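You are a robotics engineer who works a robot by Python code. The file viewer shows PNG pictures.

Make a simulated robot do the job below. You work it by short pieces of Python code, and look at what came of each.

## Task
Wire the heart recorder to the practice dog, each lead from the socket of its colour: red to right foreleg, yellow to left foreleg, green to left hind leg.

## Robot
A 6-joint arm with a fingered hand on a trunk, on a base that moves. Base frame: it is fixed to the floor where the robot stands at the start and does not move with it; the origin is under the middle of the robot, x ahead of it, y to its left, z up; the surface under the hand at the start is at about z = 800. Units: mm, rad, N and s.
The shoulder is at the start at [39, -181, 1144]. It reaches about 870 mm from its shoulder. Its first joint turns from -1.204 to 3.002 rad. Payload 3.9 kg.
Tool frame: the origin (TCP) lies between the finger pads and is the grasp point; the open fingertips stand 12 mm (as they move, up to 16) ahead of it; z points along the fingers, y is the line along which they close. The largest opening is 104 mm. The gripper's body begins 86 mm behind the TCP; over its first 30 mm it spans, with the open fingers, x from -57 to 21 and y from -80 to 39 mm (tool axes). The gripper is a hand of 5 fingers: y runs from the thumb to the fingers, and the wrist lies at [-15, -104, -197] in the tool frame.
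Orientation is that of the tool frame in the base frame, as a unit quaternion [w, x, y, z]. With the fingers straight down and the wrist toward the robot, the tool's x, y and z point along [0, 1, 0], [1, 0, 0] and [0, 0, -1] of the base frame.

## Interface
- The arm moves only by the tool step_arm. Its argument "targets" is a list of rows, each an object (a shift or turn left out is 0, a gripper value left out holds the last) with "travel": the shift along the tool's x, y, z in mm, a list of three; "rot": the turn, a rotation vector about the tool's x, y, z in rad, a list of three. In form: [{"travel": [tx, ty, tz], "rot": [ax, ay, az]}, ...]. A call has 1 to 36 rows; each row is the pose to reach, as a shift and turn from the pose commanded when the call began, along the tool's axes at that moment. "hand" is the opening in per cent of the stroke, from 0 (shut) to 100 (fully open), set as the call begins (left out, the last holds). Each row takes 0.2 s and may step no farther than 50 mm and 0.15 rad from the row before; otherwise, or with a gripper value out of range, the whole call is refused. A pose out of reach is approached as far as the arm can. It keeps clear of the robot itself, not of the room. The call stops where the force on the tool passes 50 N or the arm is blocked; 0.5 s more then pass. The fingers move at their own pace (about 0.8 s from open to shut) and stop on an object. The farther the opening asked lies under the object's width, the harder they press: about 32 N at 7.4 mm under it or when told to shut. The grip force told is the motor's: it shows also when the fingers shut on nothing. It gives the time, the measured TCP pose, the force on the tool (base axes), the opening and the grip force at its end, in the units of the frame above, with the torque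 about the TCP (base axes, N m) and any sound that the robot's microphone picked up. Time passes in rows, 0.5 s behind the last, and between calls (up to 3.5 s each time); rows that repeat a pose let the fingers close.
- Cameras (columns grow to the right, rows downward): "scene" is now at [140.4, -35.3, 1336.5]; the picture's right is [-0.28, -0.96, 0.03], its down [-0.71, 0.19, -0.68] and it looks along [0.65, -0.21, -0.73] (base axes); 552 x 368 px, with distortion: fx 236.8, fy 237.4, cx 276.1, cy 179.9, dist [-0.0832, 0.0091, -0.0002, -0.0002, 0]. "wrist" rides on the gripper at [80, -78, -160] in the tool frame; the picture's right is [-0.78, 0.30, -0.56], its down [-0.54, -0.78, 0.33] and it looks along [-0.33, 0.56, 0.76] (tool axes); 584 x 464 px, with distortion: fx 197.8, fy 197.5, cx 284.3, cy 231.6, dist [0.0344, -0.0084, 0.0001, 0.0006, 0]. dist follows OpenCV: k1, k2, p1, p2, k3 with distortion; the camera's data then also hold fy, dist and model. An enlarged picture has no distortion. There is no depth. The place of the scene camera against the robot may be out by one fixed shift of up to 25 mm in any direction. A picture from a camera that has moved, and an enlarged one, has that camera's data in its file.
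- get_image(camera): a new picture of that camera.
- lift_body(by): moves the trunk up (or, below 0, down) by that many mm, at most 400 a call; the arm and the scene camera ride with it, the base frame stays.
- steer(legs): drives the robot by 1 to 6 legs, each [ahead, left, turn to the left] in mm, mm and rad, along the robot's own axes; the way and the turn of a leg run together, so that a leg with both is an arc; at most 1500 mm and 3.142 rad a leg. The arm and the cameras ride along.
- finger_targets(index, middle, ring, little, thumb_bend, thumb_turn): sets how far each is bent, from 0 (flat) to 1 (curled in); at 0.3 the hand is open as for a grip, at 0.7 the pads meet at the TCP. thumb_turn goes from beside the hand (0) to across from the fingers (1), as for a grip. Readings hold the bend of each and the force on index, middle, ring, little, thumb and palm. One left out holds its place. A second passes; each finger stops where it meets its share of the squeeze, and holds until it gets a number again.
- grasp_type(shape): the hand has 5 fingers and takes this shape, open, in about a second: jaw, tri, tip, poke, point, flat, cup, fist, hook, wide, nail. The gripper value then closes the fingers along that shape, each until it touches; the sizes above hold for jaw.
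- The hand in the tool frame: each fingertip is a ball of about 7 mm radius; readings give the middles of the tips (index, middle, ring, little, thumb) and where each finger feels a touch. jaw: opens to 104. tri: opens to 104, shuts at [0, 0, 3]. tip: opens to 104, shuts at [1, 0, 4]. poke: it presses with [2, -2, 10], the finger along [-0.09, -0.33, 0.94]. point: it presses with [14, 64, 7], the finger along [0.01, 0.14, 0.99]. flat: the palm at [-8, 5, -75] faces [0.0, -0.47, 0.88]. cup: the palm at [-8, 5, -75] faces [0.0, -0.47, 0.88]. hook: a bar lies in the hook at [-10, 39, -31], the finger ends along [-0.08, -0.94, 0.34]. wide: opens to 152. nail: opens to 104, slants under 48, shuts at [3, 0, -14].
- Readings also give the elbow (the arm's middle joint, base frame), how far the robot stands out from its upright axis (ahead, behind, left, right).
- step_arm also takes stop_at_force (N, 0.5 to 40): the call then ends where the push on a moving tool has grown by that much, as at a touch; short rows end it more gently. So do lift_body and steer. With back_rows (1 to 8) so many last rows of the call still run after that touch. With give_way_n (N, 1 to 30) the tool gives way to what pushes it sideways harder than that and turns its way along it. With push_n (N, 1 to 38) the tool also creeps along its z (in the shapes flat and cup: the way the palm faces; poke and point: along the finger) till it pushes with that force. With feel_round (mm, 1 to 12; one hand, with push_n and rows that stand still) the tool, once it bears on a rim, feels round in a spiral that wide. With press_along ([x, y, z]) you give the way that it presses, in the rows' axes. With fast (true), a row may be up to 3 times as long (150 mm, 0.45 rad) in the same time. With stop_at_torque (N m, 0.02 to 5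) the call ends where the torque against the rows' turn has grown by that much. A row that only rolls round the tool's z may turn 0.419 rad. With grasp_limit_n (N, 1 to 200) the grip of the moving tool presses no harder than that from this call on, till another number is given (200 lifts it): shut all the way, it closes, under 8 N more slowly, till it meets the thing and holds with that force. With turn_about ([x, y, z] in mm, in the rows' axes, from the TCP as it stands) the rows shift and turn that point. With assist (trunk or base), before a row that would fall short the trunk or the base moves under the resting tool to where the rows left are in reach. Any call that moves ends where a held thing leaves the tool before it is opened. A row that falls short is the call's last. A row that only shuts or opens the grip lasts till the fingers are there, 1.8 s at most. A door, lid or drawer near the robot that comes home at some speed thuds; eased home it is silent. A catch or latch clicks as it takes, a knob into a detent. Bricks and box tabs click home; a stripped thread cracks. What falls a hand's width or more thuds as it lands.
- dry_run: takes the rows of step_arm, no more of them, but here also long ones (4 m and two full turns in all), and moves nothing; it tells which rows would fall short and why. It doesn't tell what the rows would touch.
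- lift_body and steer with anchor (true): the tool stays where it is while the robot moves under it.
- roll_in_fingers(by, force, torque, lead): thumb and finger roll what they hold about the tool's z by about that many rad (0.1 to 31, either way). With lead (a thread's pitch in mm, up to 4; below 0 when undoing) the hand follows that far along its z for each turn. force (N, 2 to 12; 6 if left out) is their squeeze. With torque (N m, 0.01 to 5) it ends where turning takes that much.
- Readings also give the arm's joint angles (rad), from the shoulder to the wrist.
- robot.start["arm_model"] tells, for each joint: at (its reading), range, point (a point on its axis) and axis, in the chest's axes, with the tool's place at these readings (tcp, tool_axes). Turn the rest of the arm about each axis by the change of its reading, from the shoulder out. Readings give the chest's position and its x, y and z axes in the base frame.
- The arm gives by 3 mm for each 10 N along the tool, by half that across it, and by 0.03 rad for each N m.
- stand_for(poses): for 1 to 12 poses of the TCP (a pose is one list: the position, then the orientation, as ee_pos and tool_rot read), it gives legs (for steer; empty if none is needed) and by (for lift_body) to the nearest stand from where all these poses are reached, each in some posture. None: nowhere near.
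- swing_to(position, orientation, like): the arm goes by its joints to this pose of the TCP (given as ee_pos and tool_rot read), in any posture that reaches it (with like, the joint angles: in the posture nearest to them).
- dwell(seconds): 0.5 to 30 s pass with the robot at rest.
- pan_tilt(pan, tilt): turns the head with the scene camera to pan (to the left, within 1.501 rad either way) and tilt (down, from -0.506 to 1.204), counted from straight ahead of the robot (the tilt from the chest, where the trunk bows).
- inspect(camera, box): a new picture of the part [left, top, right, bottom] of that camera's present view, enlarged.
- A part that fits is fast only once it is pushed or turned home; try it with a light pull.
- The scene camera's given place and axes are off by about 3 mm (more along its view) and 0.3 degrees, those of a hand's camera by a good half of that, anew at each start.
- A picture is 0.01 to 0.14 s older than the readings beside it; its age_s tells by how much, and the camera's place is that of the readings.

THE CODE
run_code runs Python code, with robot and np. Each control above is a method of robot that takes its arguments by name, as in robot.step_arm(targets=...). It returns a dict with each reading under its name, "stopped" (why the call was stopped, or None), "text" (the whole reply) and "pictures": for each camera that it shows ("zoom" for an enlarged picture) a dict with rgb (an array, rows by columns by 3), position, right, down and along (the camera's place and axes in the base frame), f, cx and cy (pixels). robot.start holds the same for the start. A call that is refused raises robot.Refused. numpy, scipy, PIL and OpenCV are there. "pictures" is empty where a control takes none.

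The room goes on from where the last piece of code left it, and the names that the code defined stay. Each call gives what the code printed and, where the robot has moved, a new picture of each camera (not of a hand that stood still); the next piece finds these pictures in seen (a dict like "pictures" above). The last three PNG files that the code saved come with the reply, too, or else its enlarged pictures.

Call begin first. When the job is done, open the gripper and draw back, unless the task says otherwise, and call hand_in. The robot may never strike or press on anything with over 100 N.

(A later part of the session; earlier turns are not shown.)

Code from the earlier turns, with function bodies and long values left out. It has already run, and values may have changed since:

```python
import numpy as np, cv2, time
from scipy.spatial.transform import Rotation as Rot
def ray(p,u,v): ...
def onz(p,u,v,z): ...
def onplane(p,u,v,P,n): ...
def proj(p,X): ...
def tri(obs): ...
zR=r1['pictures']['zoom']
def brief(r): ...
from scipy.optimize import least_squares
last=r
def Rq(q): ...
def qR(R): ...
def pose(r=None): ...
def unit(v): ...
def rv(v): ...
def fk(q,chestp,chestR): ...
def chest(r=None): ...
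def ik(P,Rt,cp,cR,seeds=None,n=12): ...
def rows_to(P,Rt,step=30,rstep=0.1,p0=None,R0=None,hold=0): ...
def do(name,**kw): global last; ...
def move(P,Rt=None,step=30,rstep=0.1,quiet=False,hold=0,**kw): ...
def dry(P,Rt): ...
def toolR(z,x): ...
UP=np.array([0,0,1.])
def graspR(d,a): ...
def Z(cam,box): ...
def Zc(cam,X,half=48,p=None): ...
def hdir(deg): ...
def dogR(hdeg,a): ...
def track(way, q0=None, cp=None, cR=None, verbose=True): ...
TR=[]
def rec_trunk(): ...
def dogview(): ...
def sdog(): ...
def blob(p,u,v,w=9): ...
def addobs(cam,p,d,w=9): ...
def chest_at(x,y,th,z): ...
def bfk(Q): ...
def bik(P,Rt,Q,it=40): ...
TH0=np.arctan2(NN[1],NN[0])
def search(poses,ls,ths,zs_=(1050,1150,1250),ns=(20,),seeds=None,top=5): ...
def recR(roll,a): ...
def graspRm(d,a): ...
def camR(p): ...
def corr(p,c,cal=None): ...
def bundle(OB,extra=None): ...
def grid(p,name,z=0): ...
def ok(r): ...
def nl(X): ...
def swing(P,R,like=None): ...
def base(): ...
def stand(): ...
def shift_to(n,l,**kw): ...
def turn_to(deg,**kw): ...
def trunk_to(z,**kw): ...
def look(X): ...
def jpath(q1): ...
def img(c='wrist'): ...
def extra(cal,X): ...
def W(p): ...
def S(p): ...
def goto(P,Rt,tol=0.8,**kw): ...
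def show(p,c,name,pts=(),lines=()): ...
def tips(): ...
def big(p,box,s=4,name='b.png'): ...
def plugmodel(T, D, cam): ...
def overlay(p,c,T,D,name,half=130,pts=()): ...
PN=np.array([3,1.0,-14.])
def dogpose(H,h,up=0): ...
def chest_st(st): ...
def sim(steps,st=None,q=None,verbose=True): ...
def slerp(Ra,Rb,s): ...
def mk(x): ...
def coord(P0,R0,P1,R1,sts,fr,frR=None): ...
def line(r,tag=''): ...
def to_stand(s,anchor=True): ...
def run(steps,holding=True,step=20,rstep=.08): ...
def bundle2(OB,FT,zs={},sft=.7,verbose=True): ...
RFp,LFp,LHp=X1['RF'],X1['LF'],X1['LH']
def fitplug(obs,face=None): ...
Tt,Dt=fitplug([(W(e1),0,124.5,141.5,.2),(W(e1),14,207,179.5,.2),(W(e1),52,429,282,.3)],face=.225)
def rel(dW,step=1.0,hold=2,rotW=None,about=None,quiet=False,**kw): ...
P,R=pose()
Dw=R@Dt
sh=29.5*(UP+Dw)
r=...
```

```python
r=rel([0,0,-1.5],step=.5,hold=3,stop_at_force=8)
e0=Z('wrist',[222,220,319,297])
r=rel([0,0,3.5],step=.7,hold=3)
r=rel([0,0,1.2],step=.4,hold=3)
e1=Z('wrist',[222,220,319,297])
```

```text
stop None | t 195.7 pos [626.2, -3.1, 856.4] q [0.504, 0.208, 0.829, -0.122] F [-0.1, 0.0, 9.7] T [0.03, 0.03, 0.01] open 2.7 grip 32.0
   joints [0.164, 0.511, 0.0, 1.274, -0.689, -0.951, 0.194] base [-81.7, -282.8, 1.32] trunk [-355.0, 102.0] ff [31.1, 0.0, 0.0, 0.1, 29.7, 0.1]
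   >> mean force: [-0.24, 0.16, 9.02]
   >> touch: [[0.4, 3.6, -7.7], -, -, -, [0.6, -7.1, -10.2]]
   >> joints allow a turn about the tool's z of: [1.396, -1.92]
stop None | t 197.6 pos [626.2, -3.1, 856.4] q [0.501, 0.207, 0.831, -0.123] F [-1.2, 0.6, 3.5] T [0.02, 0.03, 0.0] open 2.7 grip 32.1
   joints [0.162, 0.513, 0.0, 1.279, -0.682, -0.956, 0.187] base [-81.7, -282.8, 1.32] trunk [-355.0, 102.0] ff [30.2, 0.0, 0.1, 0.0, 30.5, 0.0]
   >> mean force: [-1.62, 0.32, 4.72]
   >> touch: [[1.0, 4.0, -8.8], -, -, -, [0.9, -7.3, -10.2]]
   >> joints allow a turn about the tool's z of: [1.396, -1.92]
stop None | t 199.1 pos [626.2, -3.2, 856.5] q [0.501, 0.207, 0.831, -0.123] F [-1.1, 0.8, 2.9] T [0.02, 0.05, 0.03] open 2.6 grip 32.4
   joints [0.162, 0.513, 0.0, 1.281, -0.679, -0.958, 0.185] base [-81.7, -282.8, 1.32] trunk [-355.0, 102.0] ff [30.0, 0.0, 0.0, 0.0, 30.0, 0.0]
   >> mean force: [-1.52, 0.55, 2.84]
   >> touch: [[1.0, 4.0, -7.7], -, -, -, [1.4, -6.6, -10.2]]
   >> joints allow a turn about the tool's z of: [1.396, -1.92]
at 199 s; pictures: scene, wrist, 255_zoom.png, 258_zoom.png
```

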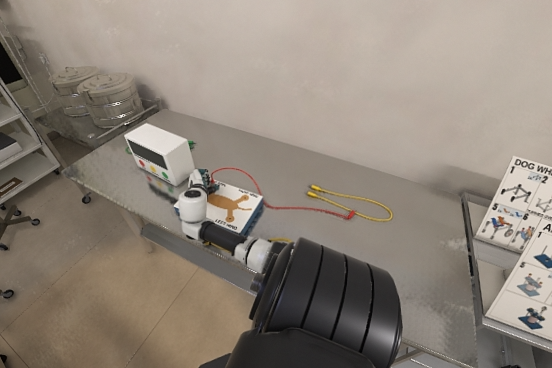

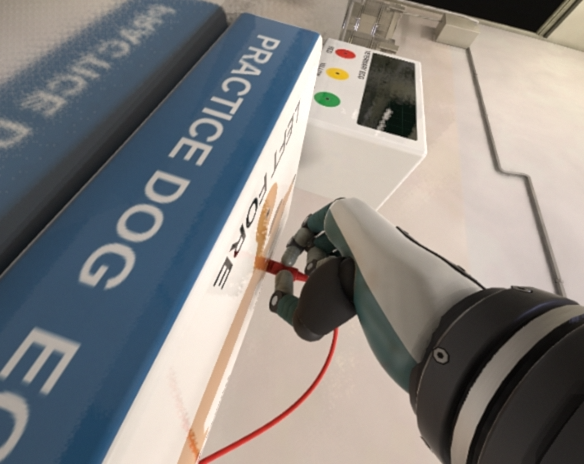

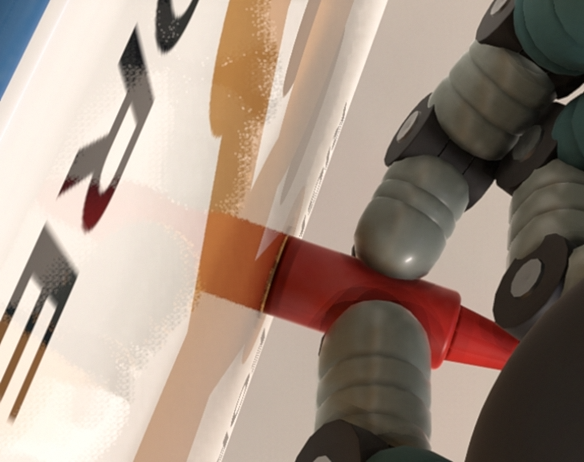

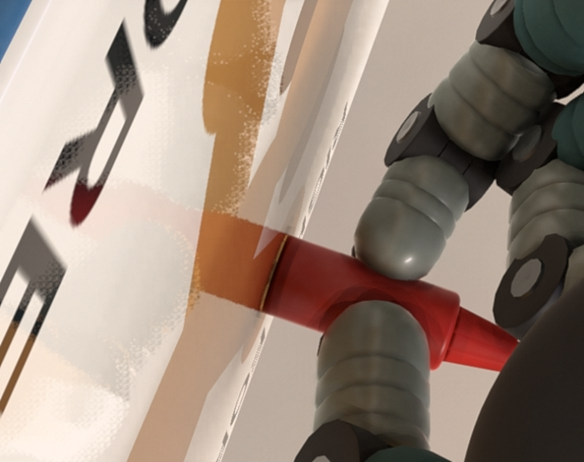

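```python
P,R=pose();dn=(R.T@-UP).tolist()
r=rel([0.3,0,-8.5],step=.7,hold=3,stop_at_force=14)
e0=Z('wrist',[222,220,319,297])
Fz=r['force'][2]
r=rel([0,0,Fz/1.35],step=1,hold=3)
r=rel([0,0,1.5],step=.5,hold=3)
e1=Z('wrist',[222,220,319,297])
```

```text
stop None | t 202.5 pos [626.7, -2.8, 855.0] q [0.505, 0.208, 0.829, -0.121] F [-0.6, -1.7, 16.0] T [0.09, 0.12, -0.01] open 3.9 grip 31.9
   joints [0.166, 0.51, 0.0, 1.264, -0.698, -0.944, 0.201] base [-81.6, -282.8, 1.32] trunk [-355.0, 102.0] ff [31.5, 0.0, 0.1, 0.1, 30.6, 0.0]
   >> mean force: [-0.7, -0.99, 15.32]
   >> touch: [[0.5, 4.3, -7.5], -, -, -, [0.9, -6.9, -10.3]]
   >> joints allow a turn about the tool's z of: [1.396, -1.92]
stop None | t 205.6 pos [626.5, -2.5, 856.5] q [0.501, 0.206, 0.831, -0.126] F [-1.6, 1.6, -4.0] T [-0.04, -0.04, 0.0] open 3.4 grip 32.3
   joints [0.157, 0.515, 0.0, 1.293, -0.674, -0.967, 0.178] base [-81.7, -282.8, 1.32] trunk [-355.0, 102.0] ff [28.0, 0.1, 0.0, 0.1, 28.2, 0.0]
   >> mean force: [-1.85, 1.39, -3.0]
   >> touch: [[0.1, 3.6, -9.5], -, -, -, [2.4, -8.5, -9.2]]
   >> joints allow a turn about the tool's z of: [1.396, -1.92]
stop None | t 206.9 pos [628.1, -2.3, 857.1] q [0.502, 0.206, 0.83, -0.127] F [-2.6, 0.5, -7.0] T [-0.1, -0.04, -0.02] open 3.6 grip 31.5
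   joints [0.159, 0.517, 0.0, 1.295, -0.674, -0.97, 0.175] base [-81.7, -282.8, 1.32] trunk [-355.0, 102.0] ff [26.8, 0.1, 0.0, 0.0, 28.8, 0.0]
   >> mean force: [-2.95, 0.91, -6.42]
   >> touch: [[0.9, 3.5, -8.6], -, -, -, [3.1, -7.9, -9.5]]
   >> joints allow a turn about the tool's z of: [1.396, -1.92]
at 207 s; pictures: scene, wrist, 261_zoom.png, 264_zoom.png
```

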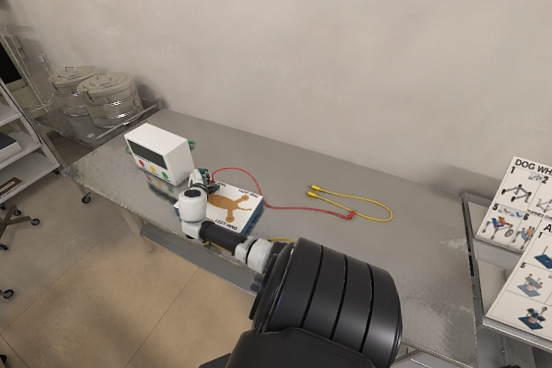

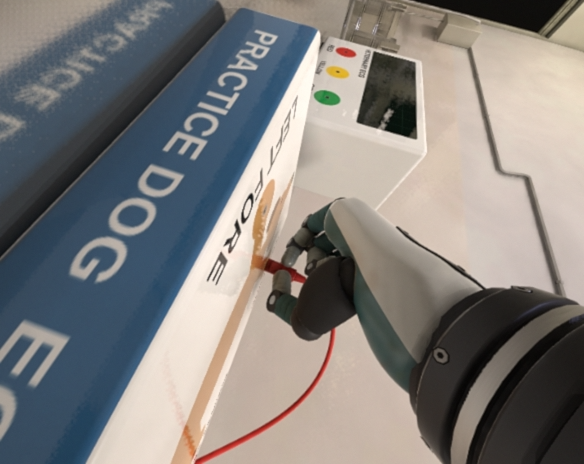

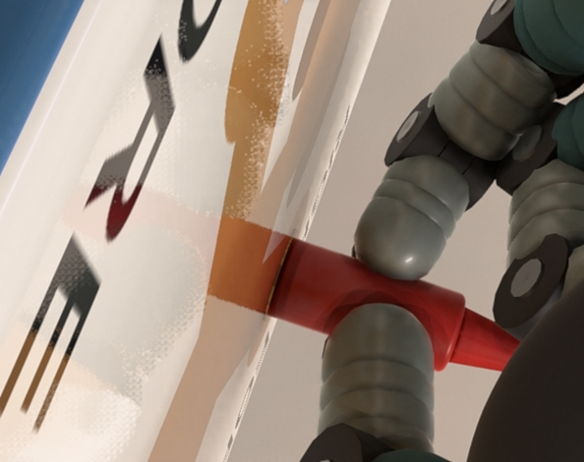

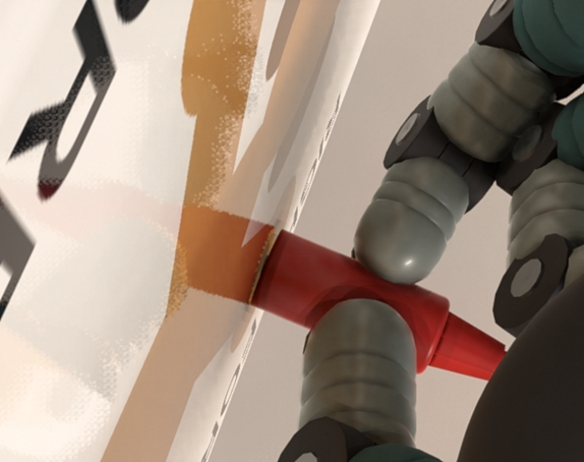

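```python
r=rel([-0.6,0.2,-6],step=1,hold=2)
r=do('step_arm',targets=[{}]*10,push_n=11,press_along=dn);brief(r)
r=do('step_arm',targets=[{}]*14,push_n=2,press_along=dn);brief(r)
r=do('step_arm',targets=[{}]*5,hand=24);brief(r)
e1=Z('wrist',[222,220,319,297]);c2=Zc('scene',RFp+[0,0,15],half=46)
```

```text
stop None | t 208.8 pos [627.9, -1.8, 856.9] q [0.504, 0.206, 0.83, -0.124] F [-1.8, -1.7, 5.4] T [-0.06, 0.06, 0.04] open 3.6 grip 32.3
   joints [0.162, 0.513, 0.0, 1.281, -0.684, -0.958, 0.185] base [-81.7, -282.8, 1.32] trunk [-355.0, 102.0] ff [28.1, 0.0, 0.1, 0.0, 30.1, 0.1]
   >> mean force: [-0.93, -0.94, 5.65]
   >> touch: [[1.1, 2.9, -8.7], -, -, -, [3.7, -8.0, -9.8]]
   >> joints allow a turn about the tool's z of: [1.396, -1.92]
stop None | t 211.0 pos [627.9, -2.0, 856.6] q [0.503, 0.208, 0.83, -0.123] F [-2.1, 1.0, 9.7] T [0.02, 0.05, 0.02] open 3.6 grip 31.8
   joints [0.164, 0.511, 0.0, 1.271, -0.693, -0.949, 0.195] base [-81.7, -282.8, 1.32] trunk [-355.0, 102.0] ff [28.8, 0.1, 0.1, 0.1, 30.3, 0.0]
   >> mean force: [-1.37, -0.13, 9.58]
   >> touch: [[0.8, 3.2, -8.9], -, -, -, [1.6, -8.3, -9.6]]
   >> joints allow a turn about the tool's z of: [1.396, -1.92]
stop None | t 214.1 pos [627.5, -2.4, 856.7] q [0.502, 0.206, 0.831, -0.124] F [-0.4, 1.8, 2.2] T [-0.05, 0.03, 0.01] open 2.7 grip 31.6
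   joints [0.161, 0.513, 0.0, 1.288, -0.679, -0.963, 0.182] base [-81.7, -282.8, 1.32] trunk [-355.0, 102.0] ff [29.6, 0.0, 0.0, 0.1, 29.9, 0.0]
   >> mean force: [-0.75, 1.48, 3.19]
   >> touch: [[1.4, 2.8, -8.9], -, -, -, [1.7, -7.4, -9.8]]
   >> joints allow a turn about the tool's z of: [1.396, -1.92]
stop None | t 216.0 pos [626.5, -3.8, 855.5] q [0.502, 0.207, 0.83, -0.124] F [-0.1, 0.0, -0.1] T [0.02, 0.02, 0.0] open 25.9 grip 0.0
   joints [0.159, 0.513, 0.0, 1.286, -0.681, -0.962, 0.185] base [-81.7, -282.8, 1.32] trunk [-355.0, 102.0] ff [0.0, 0.0, 0.0, 0.0, 0.0, 0.0]
   >> mean force: [-0.04, 0.81, 0.68]
   >> joints allow a turn about the tool's z of: [1.396, -1.92]
at 216 s; pictures: scene, wrist, 270_zoom.png, 272_zoom.png
```

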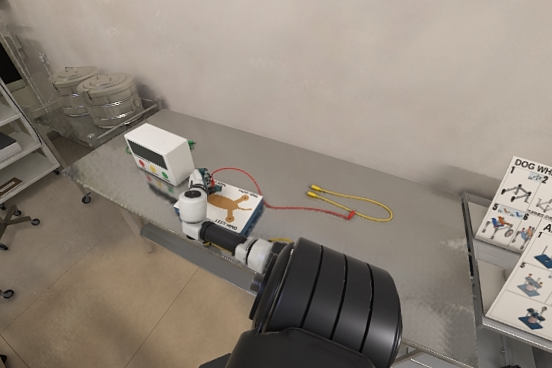

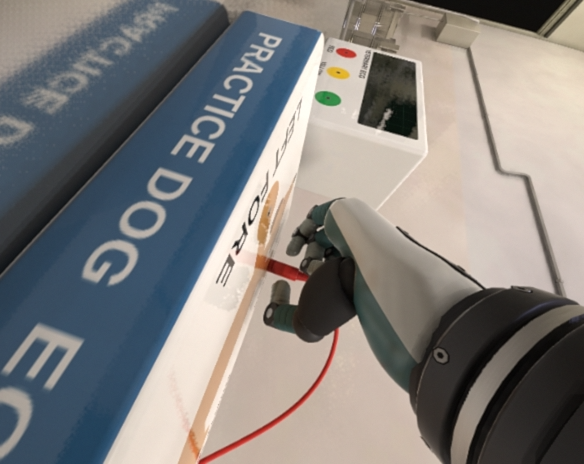

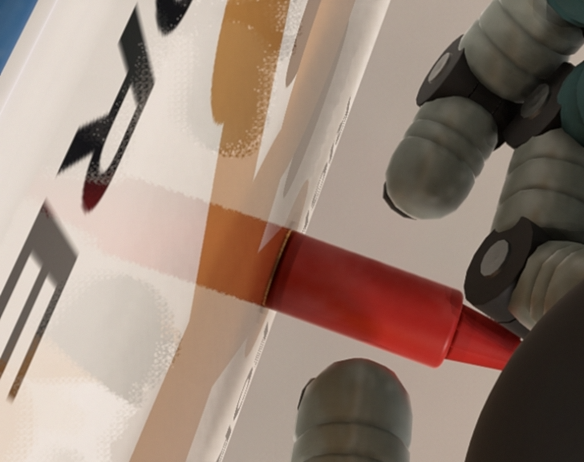

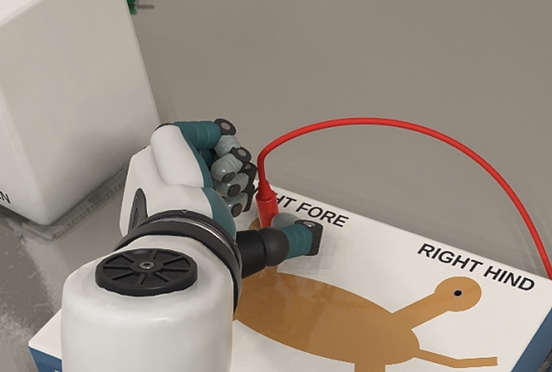

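```python
P,R=pose()
r=move(P-35*hdir(-28)+[0,0,15],R,step=6)
if ok(r): r=move(P-45*hdir(-28)+[0,0,140],R,step=20)
c1=Zc('scene',[600,-440,806],half=62);c2=Zc('scene',RFp+[0,-30,15],half=62)
rc=Zc('wrist',[660,275,850],half=90)
```

```text
stop None | t 217.9 pos [596.5, 12.8, 872.1] q [0.502, 0.207, 0.831, -0.125] F [0.0, 0.7, -0.6] T [0.03, -0.05, -0.01] open 25.9 grip 0.1
   joints [0.173, 0.452, 0.0, 1.372, -0.705, -1.042, 0.117] base [-81.7, -282.8, 1.32] trunk [-355.0, 102.0] ff [0.0, 0.1, 0.0, 0.1, 0.1, 0.0]
   >> joints allow a turn about the tool's z of: [1.571, -2.094]
stop None | t 219.8 pos [586.2, 16.6, 994.7] q [0.502, 0.205, 0.831, -0.124] F [1.0, 0.2, 0.1] T [0.01, 0.04, -0.01] open 25.9 grip 0.1
   joints [0.253, 0.538, 0.0, 1.686, -0.515, -1.333, -0.155] base [-81.7, -282.8, 1.32] trunk [-355.0, 102.0] ff [0.1, 0.0, 0.0, 0.0, 0.0, 0.0]
   >> joints allow a turn about the tool's z of: [2.443, -1.745]
at 220 s; pictures: scene, wrist, 277_zoom.png, 279_zoom.png, 281_zoom.png
```

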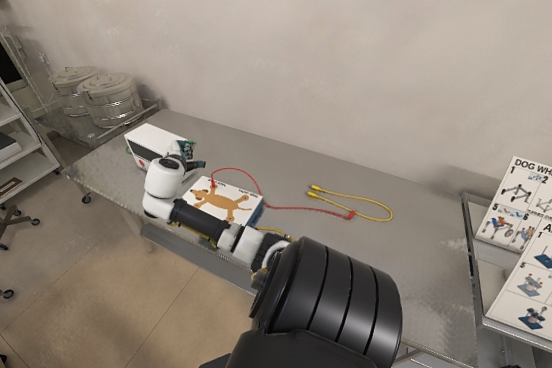

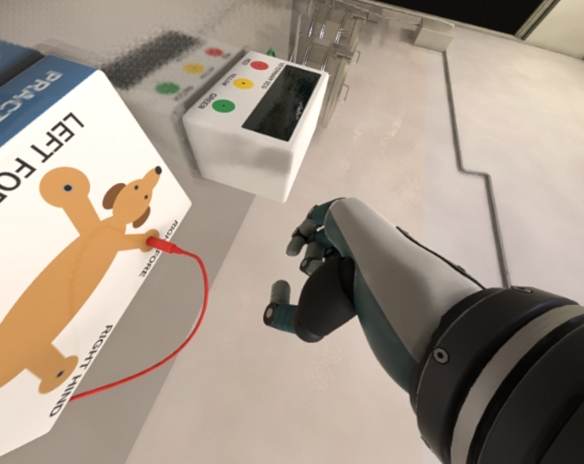

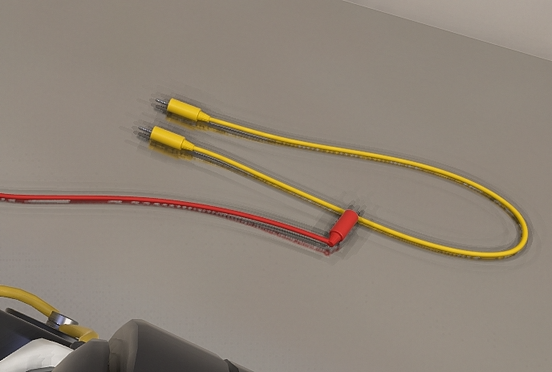

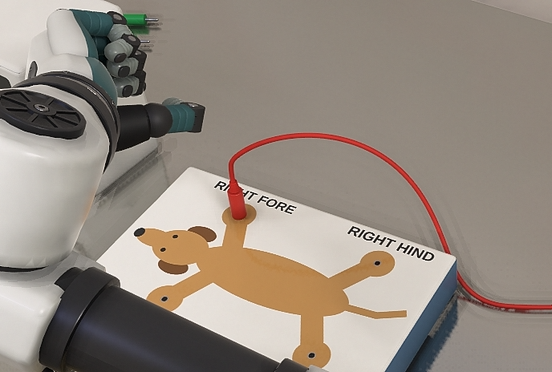

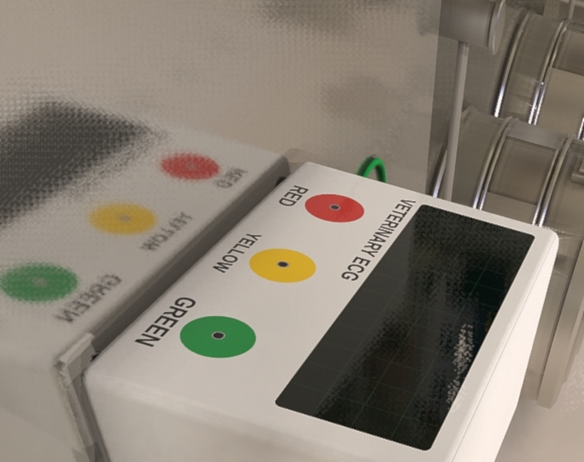

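```python
so={}
for k,(a_,b_) in dict(R=((334,207),(224,236)),Y=((283,264),(292,244)),G=((218,335),(360,253))).items():
    X,e=tri([(W(rc),*a_),(S(zR),*b_)]);so[k]=X;print(k,X,e,nl(X))
ax=unit(so['R']-so['G']);DREC=unit(np.cross(ax,UP));print(ax,DREC,np.degrees(np.arctan2(DREC[1],DREC[0])-TH0))
X,e=tri([(W(rc),556,231),(S(zR),98,137)]);print('top left',X,nl(X),e)
t2=onz(S(c1),354,206,813);e2=onz(S(c1),333,244,804);print(t2,e2,nl(t2),nl(e2))
d=unit((t2-e2)*[1,1,0]);print(d,np.degrees(np.arctan2(d[1],d[0])-TH0))
LS=range(-300,1051,50);THS=range(-40,101,10)
print('pick');search([(t2-31*d+[0,0,-18],graspR(d,65)),(t2-31*d+[0,0,100],graspR(d,65))],LS,THS,zs_=(1150,1250,1330),top=5)
for roll in (0,15,30):
    Rr=recR(roll,65);print('rec',roll);search([(so['R']-15*DREC,Rr),(so['R']-90*DREC+[0,0,60],Rr),(so['G']-15*DREC,Rr)],LS,THS,zs_=(1150,1250,1330),ns=(35,),top=4)
```

```text
R [709.542 333.66  843.093] [0.37, 0.37] [558. 551. 843.]
Y [680.682 269.173 843.778] [0.65, 0.65] [552. 480. 844.]
G [653.491 206.331 842.493] [0.41, 0.41] [548. 412. 842.]
[0.403 0.915 0.004] [ 0.915 -0.403  0.   ] -4.309734543413149
top left [729.608 375.201 960.278] [563. 597. 960.] [1.05, 1.05]
[ 597.383 -512.882  813.   ] [ 563.143 -493.79   804.   ] [ 734. -285.  813.] [ 695. -278.  804.]
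[ 0.873 -0.487  0.   ] -9.6947713523677
pick
  0.50 (20, 150, 20, 1250) [ 0.81  0.48  0.    0.69 -0.37 -1.16  2.11] [ 0.78  0.58  0.    1.09 -0.24 -1.51  1.95] elbow z [1016, 1025]
  0.45 (20, 200, 30, 1250) [ 0.52  0.76  0.    0.82 -0.03 -1.15  2.18] [ 0.36  1.    0.    1.23  0.23 -1.47  2.18] elbow z [1024, 1072]
  0.43 (20, 100, 20, 1250) [ 0.79  0.4   0.    0.78 -0.42 -1.26  2.14] [ 0.8   0.48  0.    1.14 -0.33 -1.58  1.96] elbow z [1003, 1014]
  0.42 (20, 150, 30, 1250) [ 0.5   0.7   0.    0.94 -0.09 -1.27  2.22] [ 0.42  0.91  0.    1.31  0.13 -1.58  2.19] elbow z [1009, 1050]
  0.38 (20, 50, 20, 1250) [ 0.8   0.32  0.    0.82 -0.5  -1.32  2.18] [ 0.82  0.38  0.    1.16 -0.43 -1.63  1.98] elbow z [996, 1007]
rec 0
  0.49 (35, 1000, 90, 1330) [ 1.5   0.6   0.    1.69  0.1  -0.8  -2.4 ] [ 1.3   0.48  0.    1.98 -0.1  -0.91 -2.3 ] [ 1.62  0.37  0.    1.17 -0.1  -0.4  -2.44] elbow z [1322, 1384, 1288]
  0.40 (35, 950, 90, 1330) [ 1.48  0.71  0.    1.82  0.17 -0.92 -2.34] [ 1.29  0.6   0.    2.12 -0.03 -1.05 -2.25] [ 1.56  0.43  0.    1.4  -0.03 -0.57 -2.45] elbow z [1324, 1379, 1307]
  0.39 (35, 1050, 0, 1250) [ 0.48  0.4   0.    1.46 -0.28 -1.37  1.77] [ 0.23  0.62  0.    1.9  -0.09 -1.62  1.87] [ 0.55  0.65  0.    1.15 -0.02 -1.11  1.7 ] elbow z [957, 974, 1005]
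  0.39 (35, 1050, 80, 1330) [ 1.49  0.79  0.    1.6   0.11 -0.72 -2.38] [ 1.22  0.78  0.    1.89 -0.13 -0.82 -2.12] [ 1.68  0.54  0.    1.04 -0.07 -0.31 -2.5 ] elbow z [1320, 1384, 1273]
rec 15
  0.46 (35, 1050, 0, 1250) [ 0.49  0.53  0.    1.49  0.11 -1.42  1.79] [ 0.16  0.89  0.    1.94  0.4  -1.54  2.1 ] [ 0.62  0.74  0.    1.08  0.34 -1.16  1.59] elbow z [976, 1033, 1030]
  0.44 (35, 1000, 90, 1150) [ 0.48  0.96  0.    1.66 -1.35 -0.52 -0.44] [ 0.33  0.78  0.    1.87 -1.4  -0.62 -0.62] [ 0.87  0.62  0.    1.15 -2.31 -0.36  0.2 ] elbow z [1263, 1322, 1235]
  0.36 (35, 1050, -10, 1250) [ 0.71  0.26  0.    1.31 -0.1  -1.38  1.59] [ 0.51  0.42  0.    1.76  0.05 -1.65  1.65] [ 0.93  0.47  0.    0.84  0.1  -1.11  1.41] elbow z [975, 962, 1039]
  0.33 (35, 900, 100, 1150) [ 0.45  0.86  0.    1.9  -1.1  -0.51 -0.7 ] [ 0.31  0.6   0.    2.11 -1.2  -0.54 -0.91] [ 0.76  0.49  0.    1.43 -1.96 -0.27 -0.15] elbow z [1288, 1359, 1275]
rec 30
  0.54 (35, 950, 90, 1150) [ 0.46  1.    0.    1.66 -1.55 -0.75 -0.16] [ 0.32  0.82  0.    1.87 -1.62 -0.83 -0.32] [ 0.86  0.61  0.    1.16 -2.32 -0.62  0.29] elbow z [1258, 1315, 1240]
  0.50 (35, 900, 100, 1150) [ 0.56  0.73  0.    1.73 -1.64 -0.57 -0.21] [ 0.39  0.54  0.    1.94 -1.73 -0.61 -0.34] [ 0.85  0.43  0.    1.26 -2.37 -0.55  0.28] elbow z [1292, 1353, 1257]
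  0.41 (35, 850, 100, 1150) [ 0.42  0.94  0.    1.89 -1.39 -0.73 -0.3 ] [ 0.28  0.7   0.    2.1  -1.52 -0.74 -0.47] [ 0.74  0.51  0.    1.46 -2.11 -0.51  0.09] elbow z [1277, 1345, 1278]
  0.36 (35, 1000, 0, 1250) [ 0.47  0.57  0.    1.58  0.39 -1.49  1.88] [ 0.1   1.01  0.    2.02  0.72 -1.45  2.27] [ 0.59  0.78  0.    1.18  0.63 -1.28  1.63] elbow z [980, 1065, 1035]
at 220 s; pictures: none, as the robot has not moved
```

```python
Rk=graspR(d,65);Gk=t2-31*d;Gk[2]=807
steps=[('ride',[17,-294,95,1340]),('ride',[20,150,95,1340]),('ride',[20,150,25,1340]),('arm',[540,-440,1030],slerp(pose()[1],Rk,.5)),('arm',[530,-470,980],Rk),('anchor',[20,150,25,1250]),('arm',Gk-40*d+[0,0,60],Rk),('arm',Gk-Rk@PN,Rk)]
sim(steps)
```

```text
ride FAIL 1 / 1 [-0.252  1.227  0.     2.513 -0.706 -2.007  0.521]
at 220 s; pictures: none, as the robot has not moved
```

```python
zs=np.array([t[1][2] for t in TR]);_PX=np.polyfit(zs,[t[1][0] for t in TR],3);_PB=np.polyfit(zs,[t[2] for t in TR],3)
def chest_at(x,y,th,z):
    Rz=rv([0,0,th]); return np.array([x,y,0])+Rz@np.array([np.polyval(_PX,z)-1.3,-6.5,z]), Rz@rv([0,np.polyval(_PB,z),0])
print(chest_st(stand()),chest())
LS=range(-300,1051,50);THS=range(-40,101,10)
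print('pick');search([(Gk-Rk@PN,Rk),(Gk+[0,0,100],Rk)],LS,THS,zs_=(1150,1250,1330),top=5)
for roll in (0,15,30,45):
    Rr=recR(roll,65);print('rec',roll);search([(so['R']-15*DREC,Rr),(so['R']-90*DREC+[0,0,60],Rr)],range(-300,1001,50),THS,zs_=(1150,1250,1330),ns=(35,),top=4)
```

```text
(array([ -80.829, -305.495, 1250.5  ]), array([[ 0.248, -0.969,  0.007],
       [ 0.968,  0.248,  0.029],
       [-0.03 ,  0.   ,  1.   ]])) (array([ -80.3, -302. , 1250.5]), array([[ 0.25 , -0.968,  0.011],
       [ 0.968,  0.251,  0.028],
       [-0.03 ,  0.003,  1.   ]]))
pick
  0.46 (20, 250, 20, 1150) [ 0.62  0.75  0.    0.91 -0.08 -1.28  1.92] [ 0.67  0.86  0.    1.14  0.02 -1.54  1.81] elbow z [951, 983]
  0.46 (20, 200, 10, 1150) [ 0.85  0.43  0.    0.82 -0.39 -1.29  1.87] [ 0.93  0.48  0.    1.04 -0.34 -1.55  1.71] elbow z [945, 969]
  0.46 (20, 100, 20, 1250) [ 0.63  0.4   0.    0.71 -0.44 -1.21  2.17] [ 0.59  0.48  0.    1.12 -0.34 -1.55  1.98] elbow z [1015, 1018]
  0.45 (20, 150, 30, 1250) [ 0.34  0.68  0.    0.88 -0.12 -1.23  2.22] [ 0.23  0.88  0.    1.28  0.1  -1.55  2.19] elbow z [1016, 1051]
  0.45 (20, 250, 10, 1150) [ 0.92  0.49  0.    0.64 -0.36 -1.16  1.84] [ 0.97  0.55  0.    0.92 -0.29 -1.45  1.67] elbow z [969, 988]
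rec 0
  0.52 (35, 1000, 10, 1330) [ 0.06  0.43  0.    1.38 -0.31 -1.26  2.06] [-0.24  0.61  0.    1.85 -0.17 -1.49  2.17] elbow z [1034, 1062]
  0.45 (35, 950, 10, 1330) [ 0.07  0.32  0.    1.43 -0.43 -1.32  2.05] [-0.18  0.41  0.    1.88 -0.34 -1.55  2.06] elbow z [1020, 1028]
  0.41 (35, 950, 20, 1330) [-0.16  0.54  0.    1.57 -0.23 -1.39  2.28] [-0.5   0.75  0.    2.01 -0.08 -1.6   2.5 ] elbow z [1046, 1106]
  0.38 (35, 1000, 0, 1330) [ 0.26  0.23  0.    1.22 -0.49 -1.16  1.9 ] [ 0.02  0.32  0.    1.72 -0.37 -1.42  1.84] elbow z [1028, 1018]
rec 15
  0.50 (35, 950, 10, 1330) [ 0.03  0.45  0.    1.53 -0.04 -1.33  2.06] [-0.27  0.67  0.    1.98  0.11 -1.5   2.27] elbow z [1035, 1074]
  0.48 (35, 1000, 0, 1330) [ 0.26  0.33  0.    1.3  -0.1  -1.23  1.83] [-0.01  0.49  0.    1.79  0.04 -1.47  1.93] elbow z [1037, 1040]
  0.48 (35, 1000, 10, 1330) [ 0.02  0.57  0.    1.46  0.08 -1.25  2.06] [-0.39  0.91  0.    1.93  0.28 -1.34  2.41] elbow z [1054, 1133]
  0.40 (35, 900, 10, 1330) [ 0.06  0.32  0.    1.57 -0.17 -1.38  2.05] [-0.18  0.43  0.    2.   -0.09 -1.61  2.13] elbow z [1020, 1030]
rec 30
  0.60 (35, 1000, 0, 1330) [ 0.27  0.45  0.    1.3   0.28 -1.25  1.8 ] [-0.05  0.69  0.    1.79  0.47 -1.39  2.04] elbow z [1053, 1076]
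  0.50 (35, 950, 0, 1330) [ 0.24  0.35  0.    1.4   0.18 -1.31  1.85] [-0.03  0.53  0.    1.87  0.32 -1.5   2.03] elbow z [1037, 1046]
  0.45 (35, 900, 10, 1330) [ 0.01  0.48  0.    1.62  0.23 -1.34  2.11] [-0.31  0.74  0.    2.06  0.37 -1.42  2.4 ] elbow z [1039, 1090]
  0.42 (35, 850, 10, 1330) [ 0.04  0.33  0.    1.66  0.09 -1.4   2.1 ] [-0.2   0.46  0.    2.08  0.17 -1.59  2.25] elbow z [1020, 1036]
rec 45
  0.70 (35, 1000, 0, 1330) [ 0.31  0.55  0.    1.21  0.66 -1.24  1.73] [-0.08  0.86  0.    1.72  0.88 -1.23  2.05] elbow z [1073, 1114]
  0.62 (35, 950, 0, 1330) [ 0.25  0.47  0.    1.35  0.56 -1.29  1.83] [-0.08  0.74  0.    1.84  0.74 -1.33  2.11] elbow z [1054, 1086]
  0.52 (35, 900, 0, 1330) [ 0.22  0.37  0.    1.46  0.44 -1.33  1.89] [-0.06  0.57  0.    1.92  0.59 -1.45  2.13] elbow z [1037, 1053]
  0.47 (35, 1000, -10, 1330) [ 0.56  0.32  0.    0.98  0.46 -1.26  1.55] [ 0.25  0.5   0.    1.57  0.62 -1.48  1.77] elbow z [1081, 1057]
at 220 s; pictures: none, as the robot has not moved
```

```python
steps=[('ride',[17,-294,95,1340]),('ride',[20,150,95,1340]),('ride',[20,150,25,1340]),('arm',[540,-440,1030],slerp(pose()[1],Rk,.5)),('arm',[530,-470,980],Rk),('anchor',[20,150,25,1250]),('arm',Gk-50*d+[0,0,70],Rk),('arm',Gk-Rk@PN,Rk)]
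w=sim(steps)
if w is not None and w>.1:
    run(steps[:-1],holding=False,step=30)
    look(Gk)
    c1=Zc('wrist',Gk);c2=Zc('scene',Gk,half=46)
```

```text
ride [  17. -294.   95. 1340.] tcp [ 544.  208. 1091.] q [ 0.25  0.52  0.    1.65 -0.53 -1.32 -0.16] margin 0.67 sv 0.38 jump 0.04 elbow [ 354. -154. 1072.] lowest over table 1072
ride [  20.  150.   95. 1340.] tcp [ 547.  652. 1091.] q [ 0.25  0.52  0.    1.65 -0.53 -1.32 -0.16] margin 0.67 sv 0.38 jump 0.00 elbow [ 357.  290. 1072.] lowest over table 1072
ride [  20.  150.   25. 1340.] tcp [ 672. -174. 1091.] q [ 0.25  0.52  0.    1.65 -0.53 -1.32 -0.16] margin 0.67 sv 0.38 jump 0.00 elbow [ 267. -119. 1072.] lowest over table 9999
arm FAIL 11 / 31 [-0.487  1.358  0.     1.872  0.039 -0.754 -0.142]
at 220 s; pictures: none, as the robot has not moved
```

```python
def jplan(P,Rt,like=None,verbose=True):
    q0=np.array(last['joint angles']);cp,cR=chest()
    Q,e,sv,ps=bik((cR.T@(np.array(P,float)-cp))[None],(cR.T@Rt)[None],np.array([q0 if like is None else like],float),it=60)
    if e[0]>.004: print('no ik',Q,e);return None
    if verbose: print('goal q',Q[0]);jpath(Q[0])
    return Q[0]
def jmove(q1,speed=.06,**kw):
    q0=np.array(last['joint angles']);cp,cR=chest();n=int(np.ceil(np.abs(q1-q0).max()/speed))+1
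    P0,R0=pose();pm,Rm,_=fk(q0,cp,cR);ps=[]
    for k in range(1,n+1):
        p,R,_=fk(q0+(q1-q0)*k/n,cp,cR);ps.append((p+(P0-pm),R@Rm.T@R0))
    while ps:
        P0,R0=pose();rows=[{'travel':(R0.T@(p-P0)).tolist(),'rot':Rot.from_matrix(R0.T@R).as_rotvec().tolist()} for p,R in ps[:25]];ps=ps[25:]
        r=do('step_arm',targets=rows,**kw)
        if not ok(r): break
    line(r,'jmove');return r
if run(steps[:3],holding=False):
    q1=jplan([530,-470,1000],Rk,like=[.3,.7,0,1.2,0,-1.5,2.2])
```

```text
ride stop None pos [587.2, 17.7, 1083.4] F [0.0, 0.1, 0.2] ff 0.0 0.0 q [ 0.25  0.52  0.    1.65 -0.53 -1.31 -0.15] stand [  17.1 -293.9   95.1 1339.2] []
ride stop None pos [736.8, 431.4, 1084.6] F [-0.2, 0.2, -0.8] ff 0.1 0.0 q [ 0.25  0.52  0.    1.66 -0.53 -1.32 -0.16] stand [  23.9  151.8   95.1 1339.9] []
ride stop None pos [579.9, -388.0, 1084.4] F [-0.6, -0.1, -0.2] ff 0.1 0.0 q [ 0.25  0.52  0.    1.66 -0.53 -1.32 -0.16] stand [  23.1  150.3   25.2 1340.5] []
goal q [ 0.188  0.789  0.     1.46   0.013 -1.661  2.167]
tcp [ 675. -170. 1090.] elbow [ 271. -116. 1071.] wrist [ 538.  -27. 1194.]
tcp [ 671. -181. 1061.] elbow [ 272. -130. 1078.] wrist [ 547.  -46. 1188.]
tcp [ 668. -191. 1037.] elbow [ 273. -143. 1085.] wrist [ 555.  -65. 1183.]
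tcp [ 666. -203. 1021.] elbow [ 273. -156. 1092.] wrist [ 562.  -85. 1179.]
tcp [ 664. -219. 1009.] elbow [ 274. -168. 1100.] wrist [ 568. -105. 1176.]
tcp [ 662. -241. 1003.] elbow [ 275. -180. 1109.] wrist [ 574. -126. 1174.]
tcp [ 656. -267. 1000.] elbow [ 275. -191. 1118.] wrist [ 578. -147. 1172.]
at 228 s; pictures: scene, wrist
```

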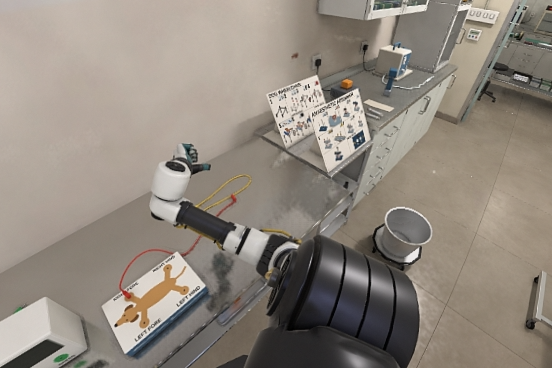

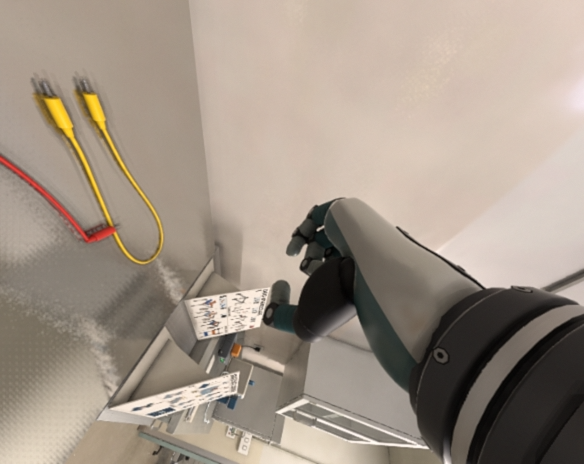

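```python
print('bucket',nl(onz(S(seen['scene']),400,262,30)),nl(onz(S(seen['scene']),380,255,30)))
c0=Zc('wrist',Gk)
r=jmove(q1)
if ok(r) and run([('anchor',[20,150,25,1250]),('arm',Gk-55*d+[0,0,70],Rk)],holding=False):
    look(Gk)
    c1=Zc('wrist',Gk);c2=Zc('scene',Gk,half=46)
```

```text
bucket [   40. -1101.    30.] [  172. -1051.    30.]
jmove stop None pos [531.5, -472.3, 996.6] F [-0.8, -0.6, -0.8] ff 0.1 0.0 q [ 0.19  0.79  0.    1.46  0.01 -1.66  2.17] stand [  23.1  150.3   25.2 1339.6] []
anchor stop None pos [530.5, -473.1, 997.7] F [-0.2, 0.5, 0.0] ff 0.1 0.1 q [ 0.23  0.97  0.    1.65  0.2  -1.86  2.17] stand [  23.1  150.4   25.2 1250.1] []
arm stop None pos [524.2, -469.0, 874.6] F [0.2, 0.6, -0.6] ff 0.0 0.0 q [ 0.13  0.78  0.    1.47  0.01 -1.61  2.23] stand [  23.1  150.4   25.2 1250.1] []
at 242 s; pictures: scene, wrist, 288_zoom.png, 295_zoom.png, 297_zoom.png
```

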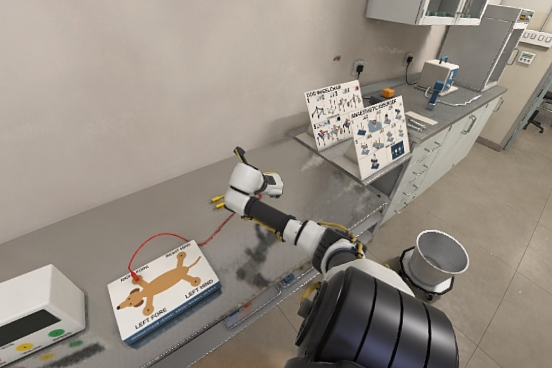

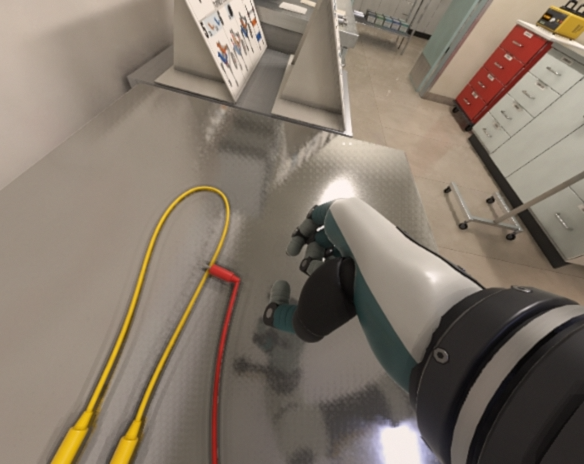

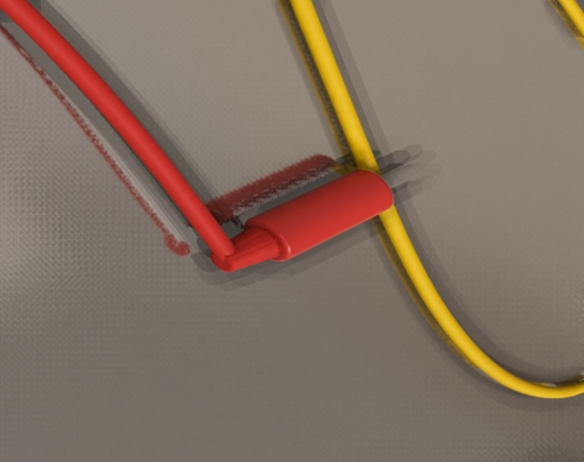

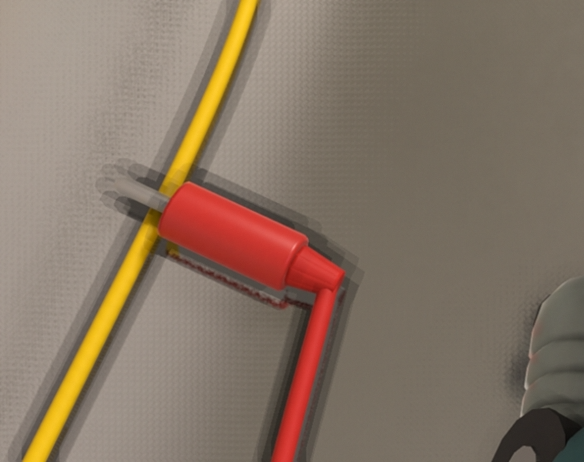

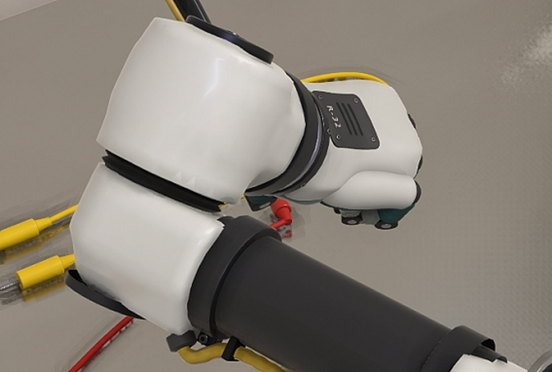

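```python
def fitfree(obs,z=None):
    def un(x): return x[:3],unit([np.cos(x[3])*np.cos(x[4]),np.sin(x[3])*np.cos(x[4]),np.sin(x[4])])
    def f(x):
        T,D=un(x);res=[]
        for p,s,u,v,sg in obs:
            X=T-s*D;res+=list((proj(p,X)-[u,v])/p['f']*np.linalg.norm(X-p['position'])/sg)
        if z is not None: res+=[((T-14*D)[2]-z)/1.,((T-42*D)[2]-z)/1.]
        return np.array(res)
    o0=sorted(obs,key=lambda o:o[1]);A=onz(o0[0][0],*o0[0][2:4],806.5);B=onz(o0[-1][0],*o0[-1][2:4],806.5)
    o=least_squares(f,np.r_[A,np.arctan2(*(A-B)[1::-1]),0]);T,D=un(o.x)
    print('tip',T,'dir',D,'psi %.1f'%np.degrees(o.x[3]-TH0),'res',o.fun.round(1));return T,D
obs=[(W(c1),0,116,180,.5),(W(c1),14,174,209,.4),(W(c1),42,295,261,.4),(W(c1),52,338,280,.6),(W(c0),42,268,237,1),(W(c0),14,377,189,1)]
fitfree(obs);T,D=fitfree(obs,806.5)
d=unit(D*[1,1,0]);Rk=graspR(d,65);G=T-31.5*D;PN=np.array([3,-1.0,-14.]);PG=G-Rk@PN;print(G,PG)
r=goto(PG+[0,0,40],Rk,hand=21,step=15)
r=goto(PG+[0,0,17],Rk,step=6)
a1=Zc('wrist',G);show(a1,'w','a1.png',[T,T-52*D,G]+tips())
```

```text
tip [ 604.448 -518.043  805.785] dir [ 0.835 -0.55  -0.02 ] psi -13.9 res [-0.8  0.3 -0.2 -0.9 -0.5  0.5 -0.1  0.6 -0.   2.1 -1.1  0.4]
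tip [ 604.452 -517.977  805.99 ] dir [ 0.836 -0.549 -0.016] psi -13.8 res [-0.8  0.2 -0.2 -0.9 -0.4  0.5 -0.1  0.6 -0.1  2.1 -1.   0.4 -0.3  0.2]
[ 578.127 -500.686  806.49 ] [ 580.251 -503.277  792.534]
stop None | t 245.1 pos [581.2, -502.8, 834.1] q [0.062, 0.936, -0.279, 0.207] F [0.2, 0.5, 0.1] T [-0.01, -0.02, 0.0] open 21.9 grip 0.0
   joints [0.527, 0.609, 0.0, 0.86, -0.236, -1.342, 2.147] base [71.8, 134.0, 0.101] trunk [-353.0, 104.0] ff [0.0, 0.0, 0.0, 0.1, 0.0, 0.0]
   >> joints allow a turn about the tool's z of: [0.524, -1.745]
stop None | t 247.3 pos [580.9, -502.3, 810.5] q [0.065, 0.934, -0.282, 0.209] F [0.3, 0.5, 0.4] T [-0.01, 0.03, -0.01] open 21.9 grip 0.0
   joints [0.553, 0.579, 0.0, 0.752, -0.284, -1.264, 2.192] base [71.8, 134.0, 0.101] trunk [-353.0, 104.0] ff [0.0, 0.0, 0.0, 0.0, 0.0, 0.0]
   >> joints allow a turn about the tool's z of: [0.349, -1.745]
at 247 s; pictures: scene, wrist, a1.png
```

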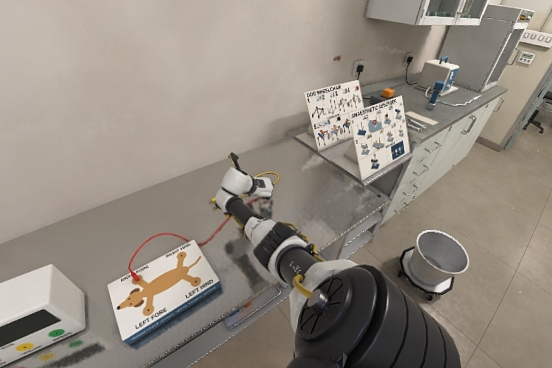

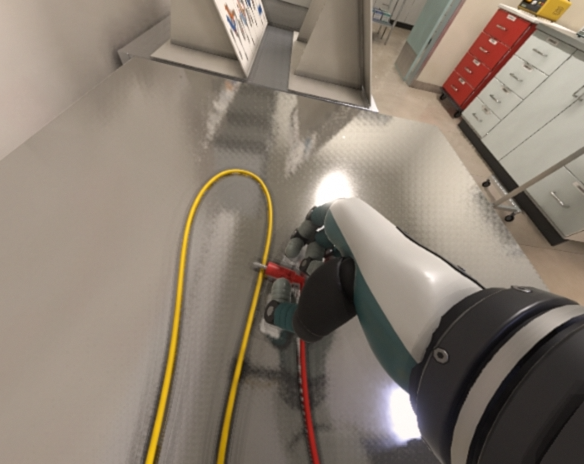

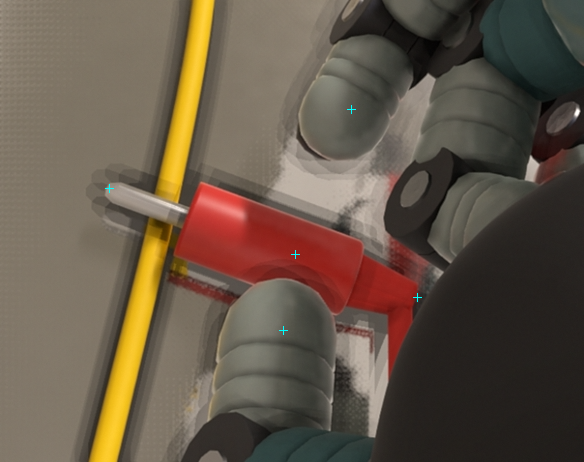

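```python
def pinch_down(PG,Rk):
    r=move(PG+[0,0,-3],Rk,step=1.5,stop_at_force=3)
    dn=(Rk.T@-UP).tolist()
    r=do('step_arm',targets=[{}]*7,push_n=2,press_along=dn);brief(r);print(tips())
    zt=np.mean([t[2] for t in tips()])
    if zt>810.5: print('too high');return False
    r=do('step_arm',targets=[{}]*10,hand=0,grasp_limit_n=6);brief(r);print(tips(),last['fingertips'])
    r=do('step_arm',targets=[{}]*5,hand=0,grasp_limit_n=14);brief(r)
    if r['finger forces'][0]<2: return False
    r=rel([0,0,6],step=2,quiet=True)
    r=do('step_arm',targets=[{}]*8,hand=0,grasp_limit_n=30);brief(r);print(last['fingertips'])
    return ok(r)
PBX=[232,232,329,309]
print(pinch_down(PG,Rk));e1=Z('wrist',PBX)
```

```text
stop stopped in row 14: the force on the tool changed by as much as was asked; the commanded pose now lies on the row's line, as far along as the tool got | t 250.5 pos [581.8, -504.5, 793.3] q [0.061, 0.936, -0.278, 0.205] F [0.2, -0.6, 1.9] T [0.05, -0.01, 0.0] open 22.2 grip 0.1
   joints [0.585, 0.567, 0.0, 0.656, -0.3, -1.196, 2.197] base [71.8, 134.1, 0.101] trunk [-354.0, 104.0] ff [0.0, 0.0, 0.1, 0.0, 1.6, 0.1]
   >> touch: [-, -, -, -, [-2.3, -20.8, -6.9]]
   >> joints allow a turn about the tool's z of: [0.175, -1.571]
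   >> stopped in row 14: the force on the tool changed by as much as was asked; the commanded pose now lies on the row's line, as far along as the tool got
stop None | t 252.0 pos [582.2, -504.7, 793.3] q [0.061, 0.936, -0.278, 0.205] F [0.0, -0.3, 2.6] T [0.05, -0.02, 0.04] open 22.2 grip 0.0
   joints [0.586, 0.567, 0.0, 0.654, -0.302, -1.196, 2.197] base [71.8, 134.0, 0.101] trunk [-354.0, 104.0] ff [0.1, 0.0, 0.1, 0.0, 2.0, 0.0]
   >> mean force: [-0.27, 0.07, 1.98]
   >> touch: [-, -, -, -, [-1.4, -20.9, -9.1]]
   >> joints allow a turn about the tool's z of: [0.175, -1.571]
[array([ 568.935, -517.896,  806.585]), array([ 589.053, -486.842,  807.744])]
stop None | t 254.2 pos [582.2, -504.4, 793.2] q [0.061, 0.937, -0.278, 0.205] F [-0.1, -0.3, 1.4] T [-0.02, 0.01, -0.01] open 7.4 grip 3.2
   joints [0.586, 0.567, 0.0, 0.654, -0.302, -1.196, 2.197] base [71.8, 134.1, 0.101] trunk [-354.0, 104.0] ff [4.2, 0.0, 0.1, 0.1, 3.5, 0.1]
   >> mean force: [-0.13, 0.14, 1.74]
   >> touch: [[1.7, 6.5, -12.2], -, -, -, [2.1, -7.2, -13.9]]
   >> joints allow a turn about the tool's z of: [0.175, -1.571]
[array([ 575.057, -511.558,  806.113]), array([ 587.379, -492.015,  808.264])] [[3.5, 9.9, -12.6], [-8.8, -4.4, -53.8], [-25.7, -6.2, -61.7], [-35.8, -7.4, -67.1], [4.1, -13.2, -14.7]]
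stop None | t 255.4 pos [582.2, -504.5, 793.1] q [0.061, 0.936, -0.278, 0.205] F [-0.7, -0.4, 1.2] T [0.0, -0.03, -0.01] open 6.7 grip 6.5
   joints [0.586, 0.567, 0.0, 0.654, -0.302, -1.196, 2.197] base [71.8, 134.0, 0.101] trunk [-354.0, 104.0] ff [6.0, 0.1, 0.1, 0.0, 5.9, 0.1]
   >> mean force: [-0.02, 0.15, 1.57]
   >> touch: [[2.9, 3.8, -12.2], -, -, -, [2.2, -7.7, -14.1]]
   >> joints allow a turn about the tool's z of: [0.175, -1.571]
stop None | t 258.3 pos [581.1, -506.1, 799.8] q [0.061, 0.937, -0.278, 0.205] F [-0.2, -0.5, -0.9] T [0.0, -0.01, -0.04] open 5.1 grip 13.6
   joints [0.572, 0.574, 0.0, 0.693, -0.29, -1.22, 2.189] base [71.8, 134.1, 0.101] trunk [-354.0, 104.0] ff [11.8, 0.0, 0.0, 0.0, 11.4, 0.0]
   >> mean force: [0.17, -0.07, -0.11]
   >> touch: [[2.5, 3.9, -12.1], -, -, -, [3.3, -8.0, -12.4]]
   >> joints allow a turn about the tool's z of: [0.349, -1.571]
[[3.2, 8.5, -12.8], [-9.1, -2.6, -59.2], [-24.5, -4.8, -65.1], [-37.7, -5.4, -70.4], [4.1, -13.2, -14.7]]
True
at 258 s; pictures: scene, wrist, 312_zoom.png
```

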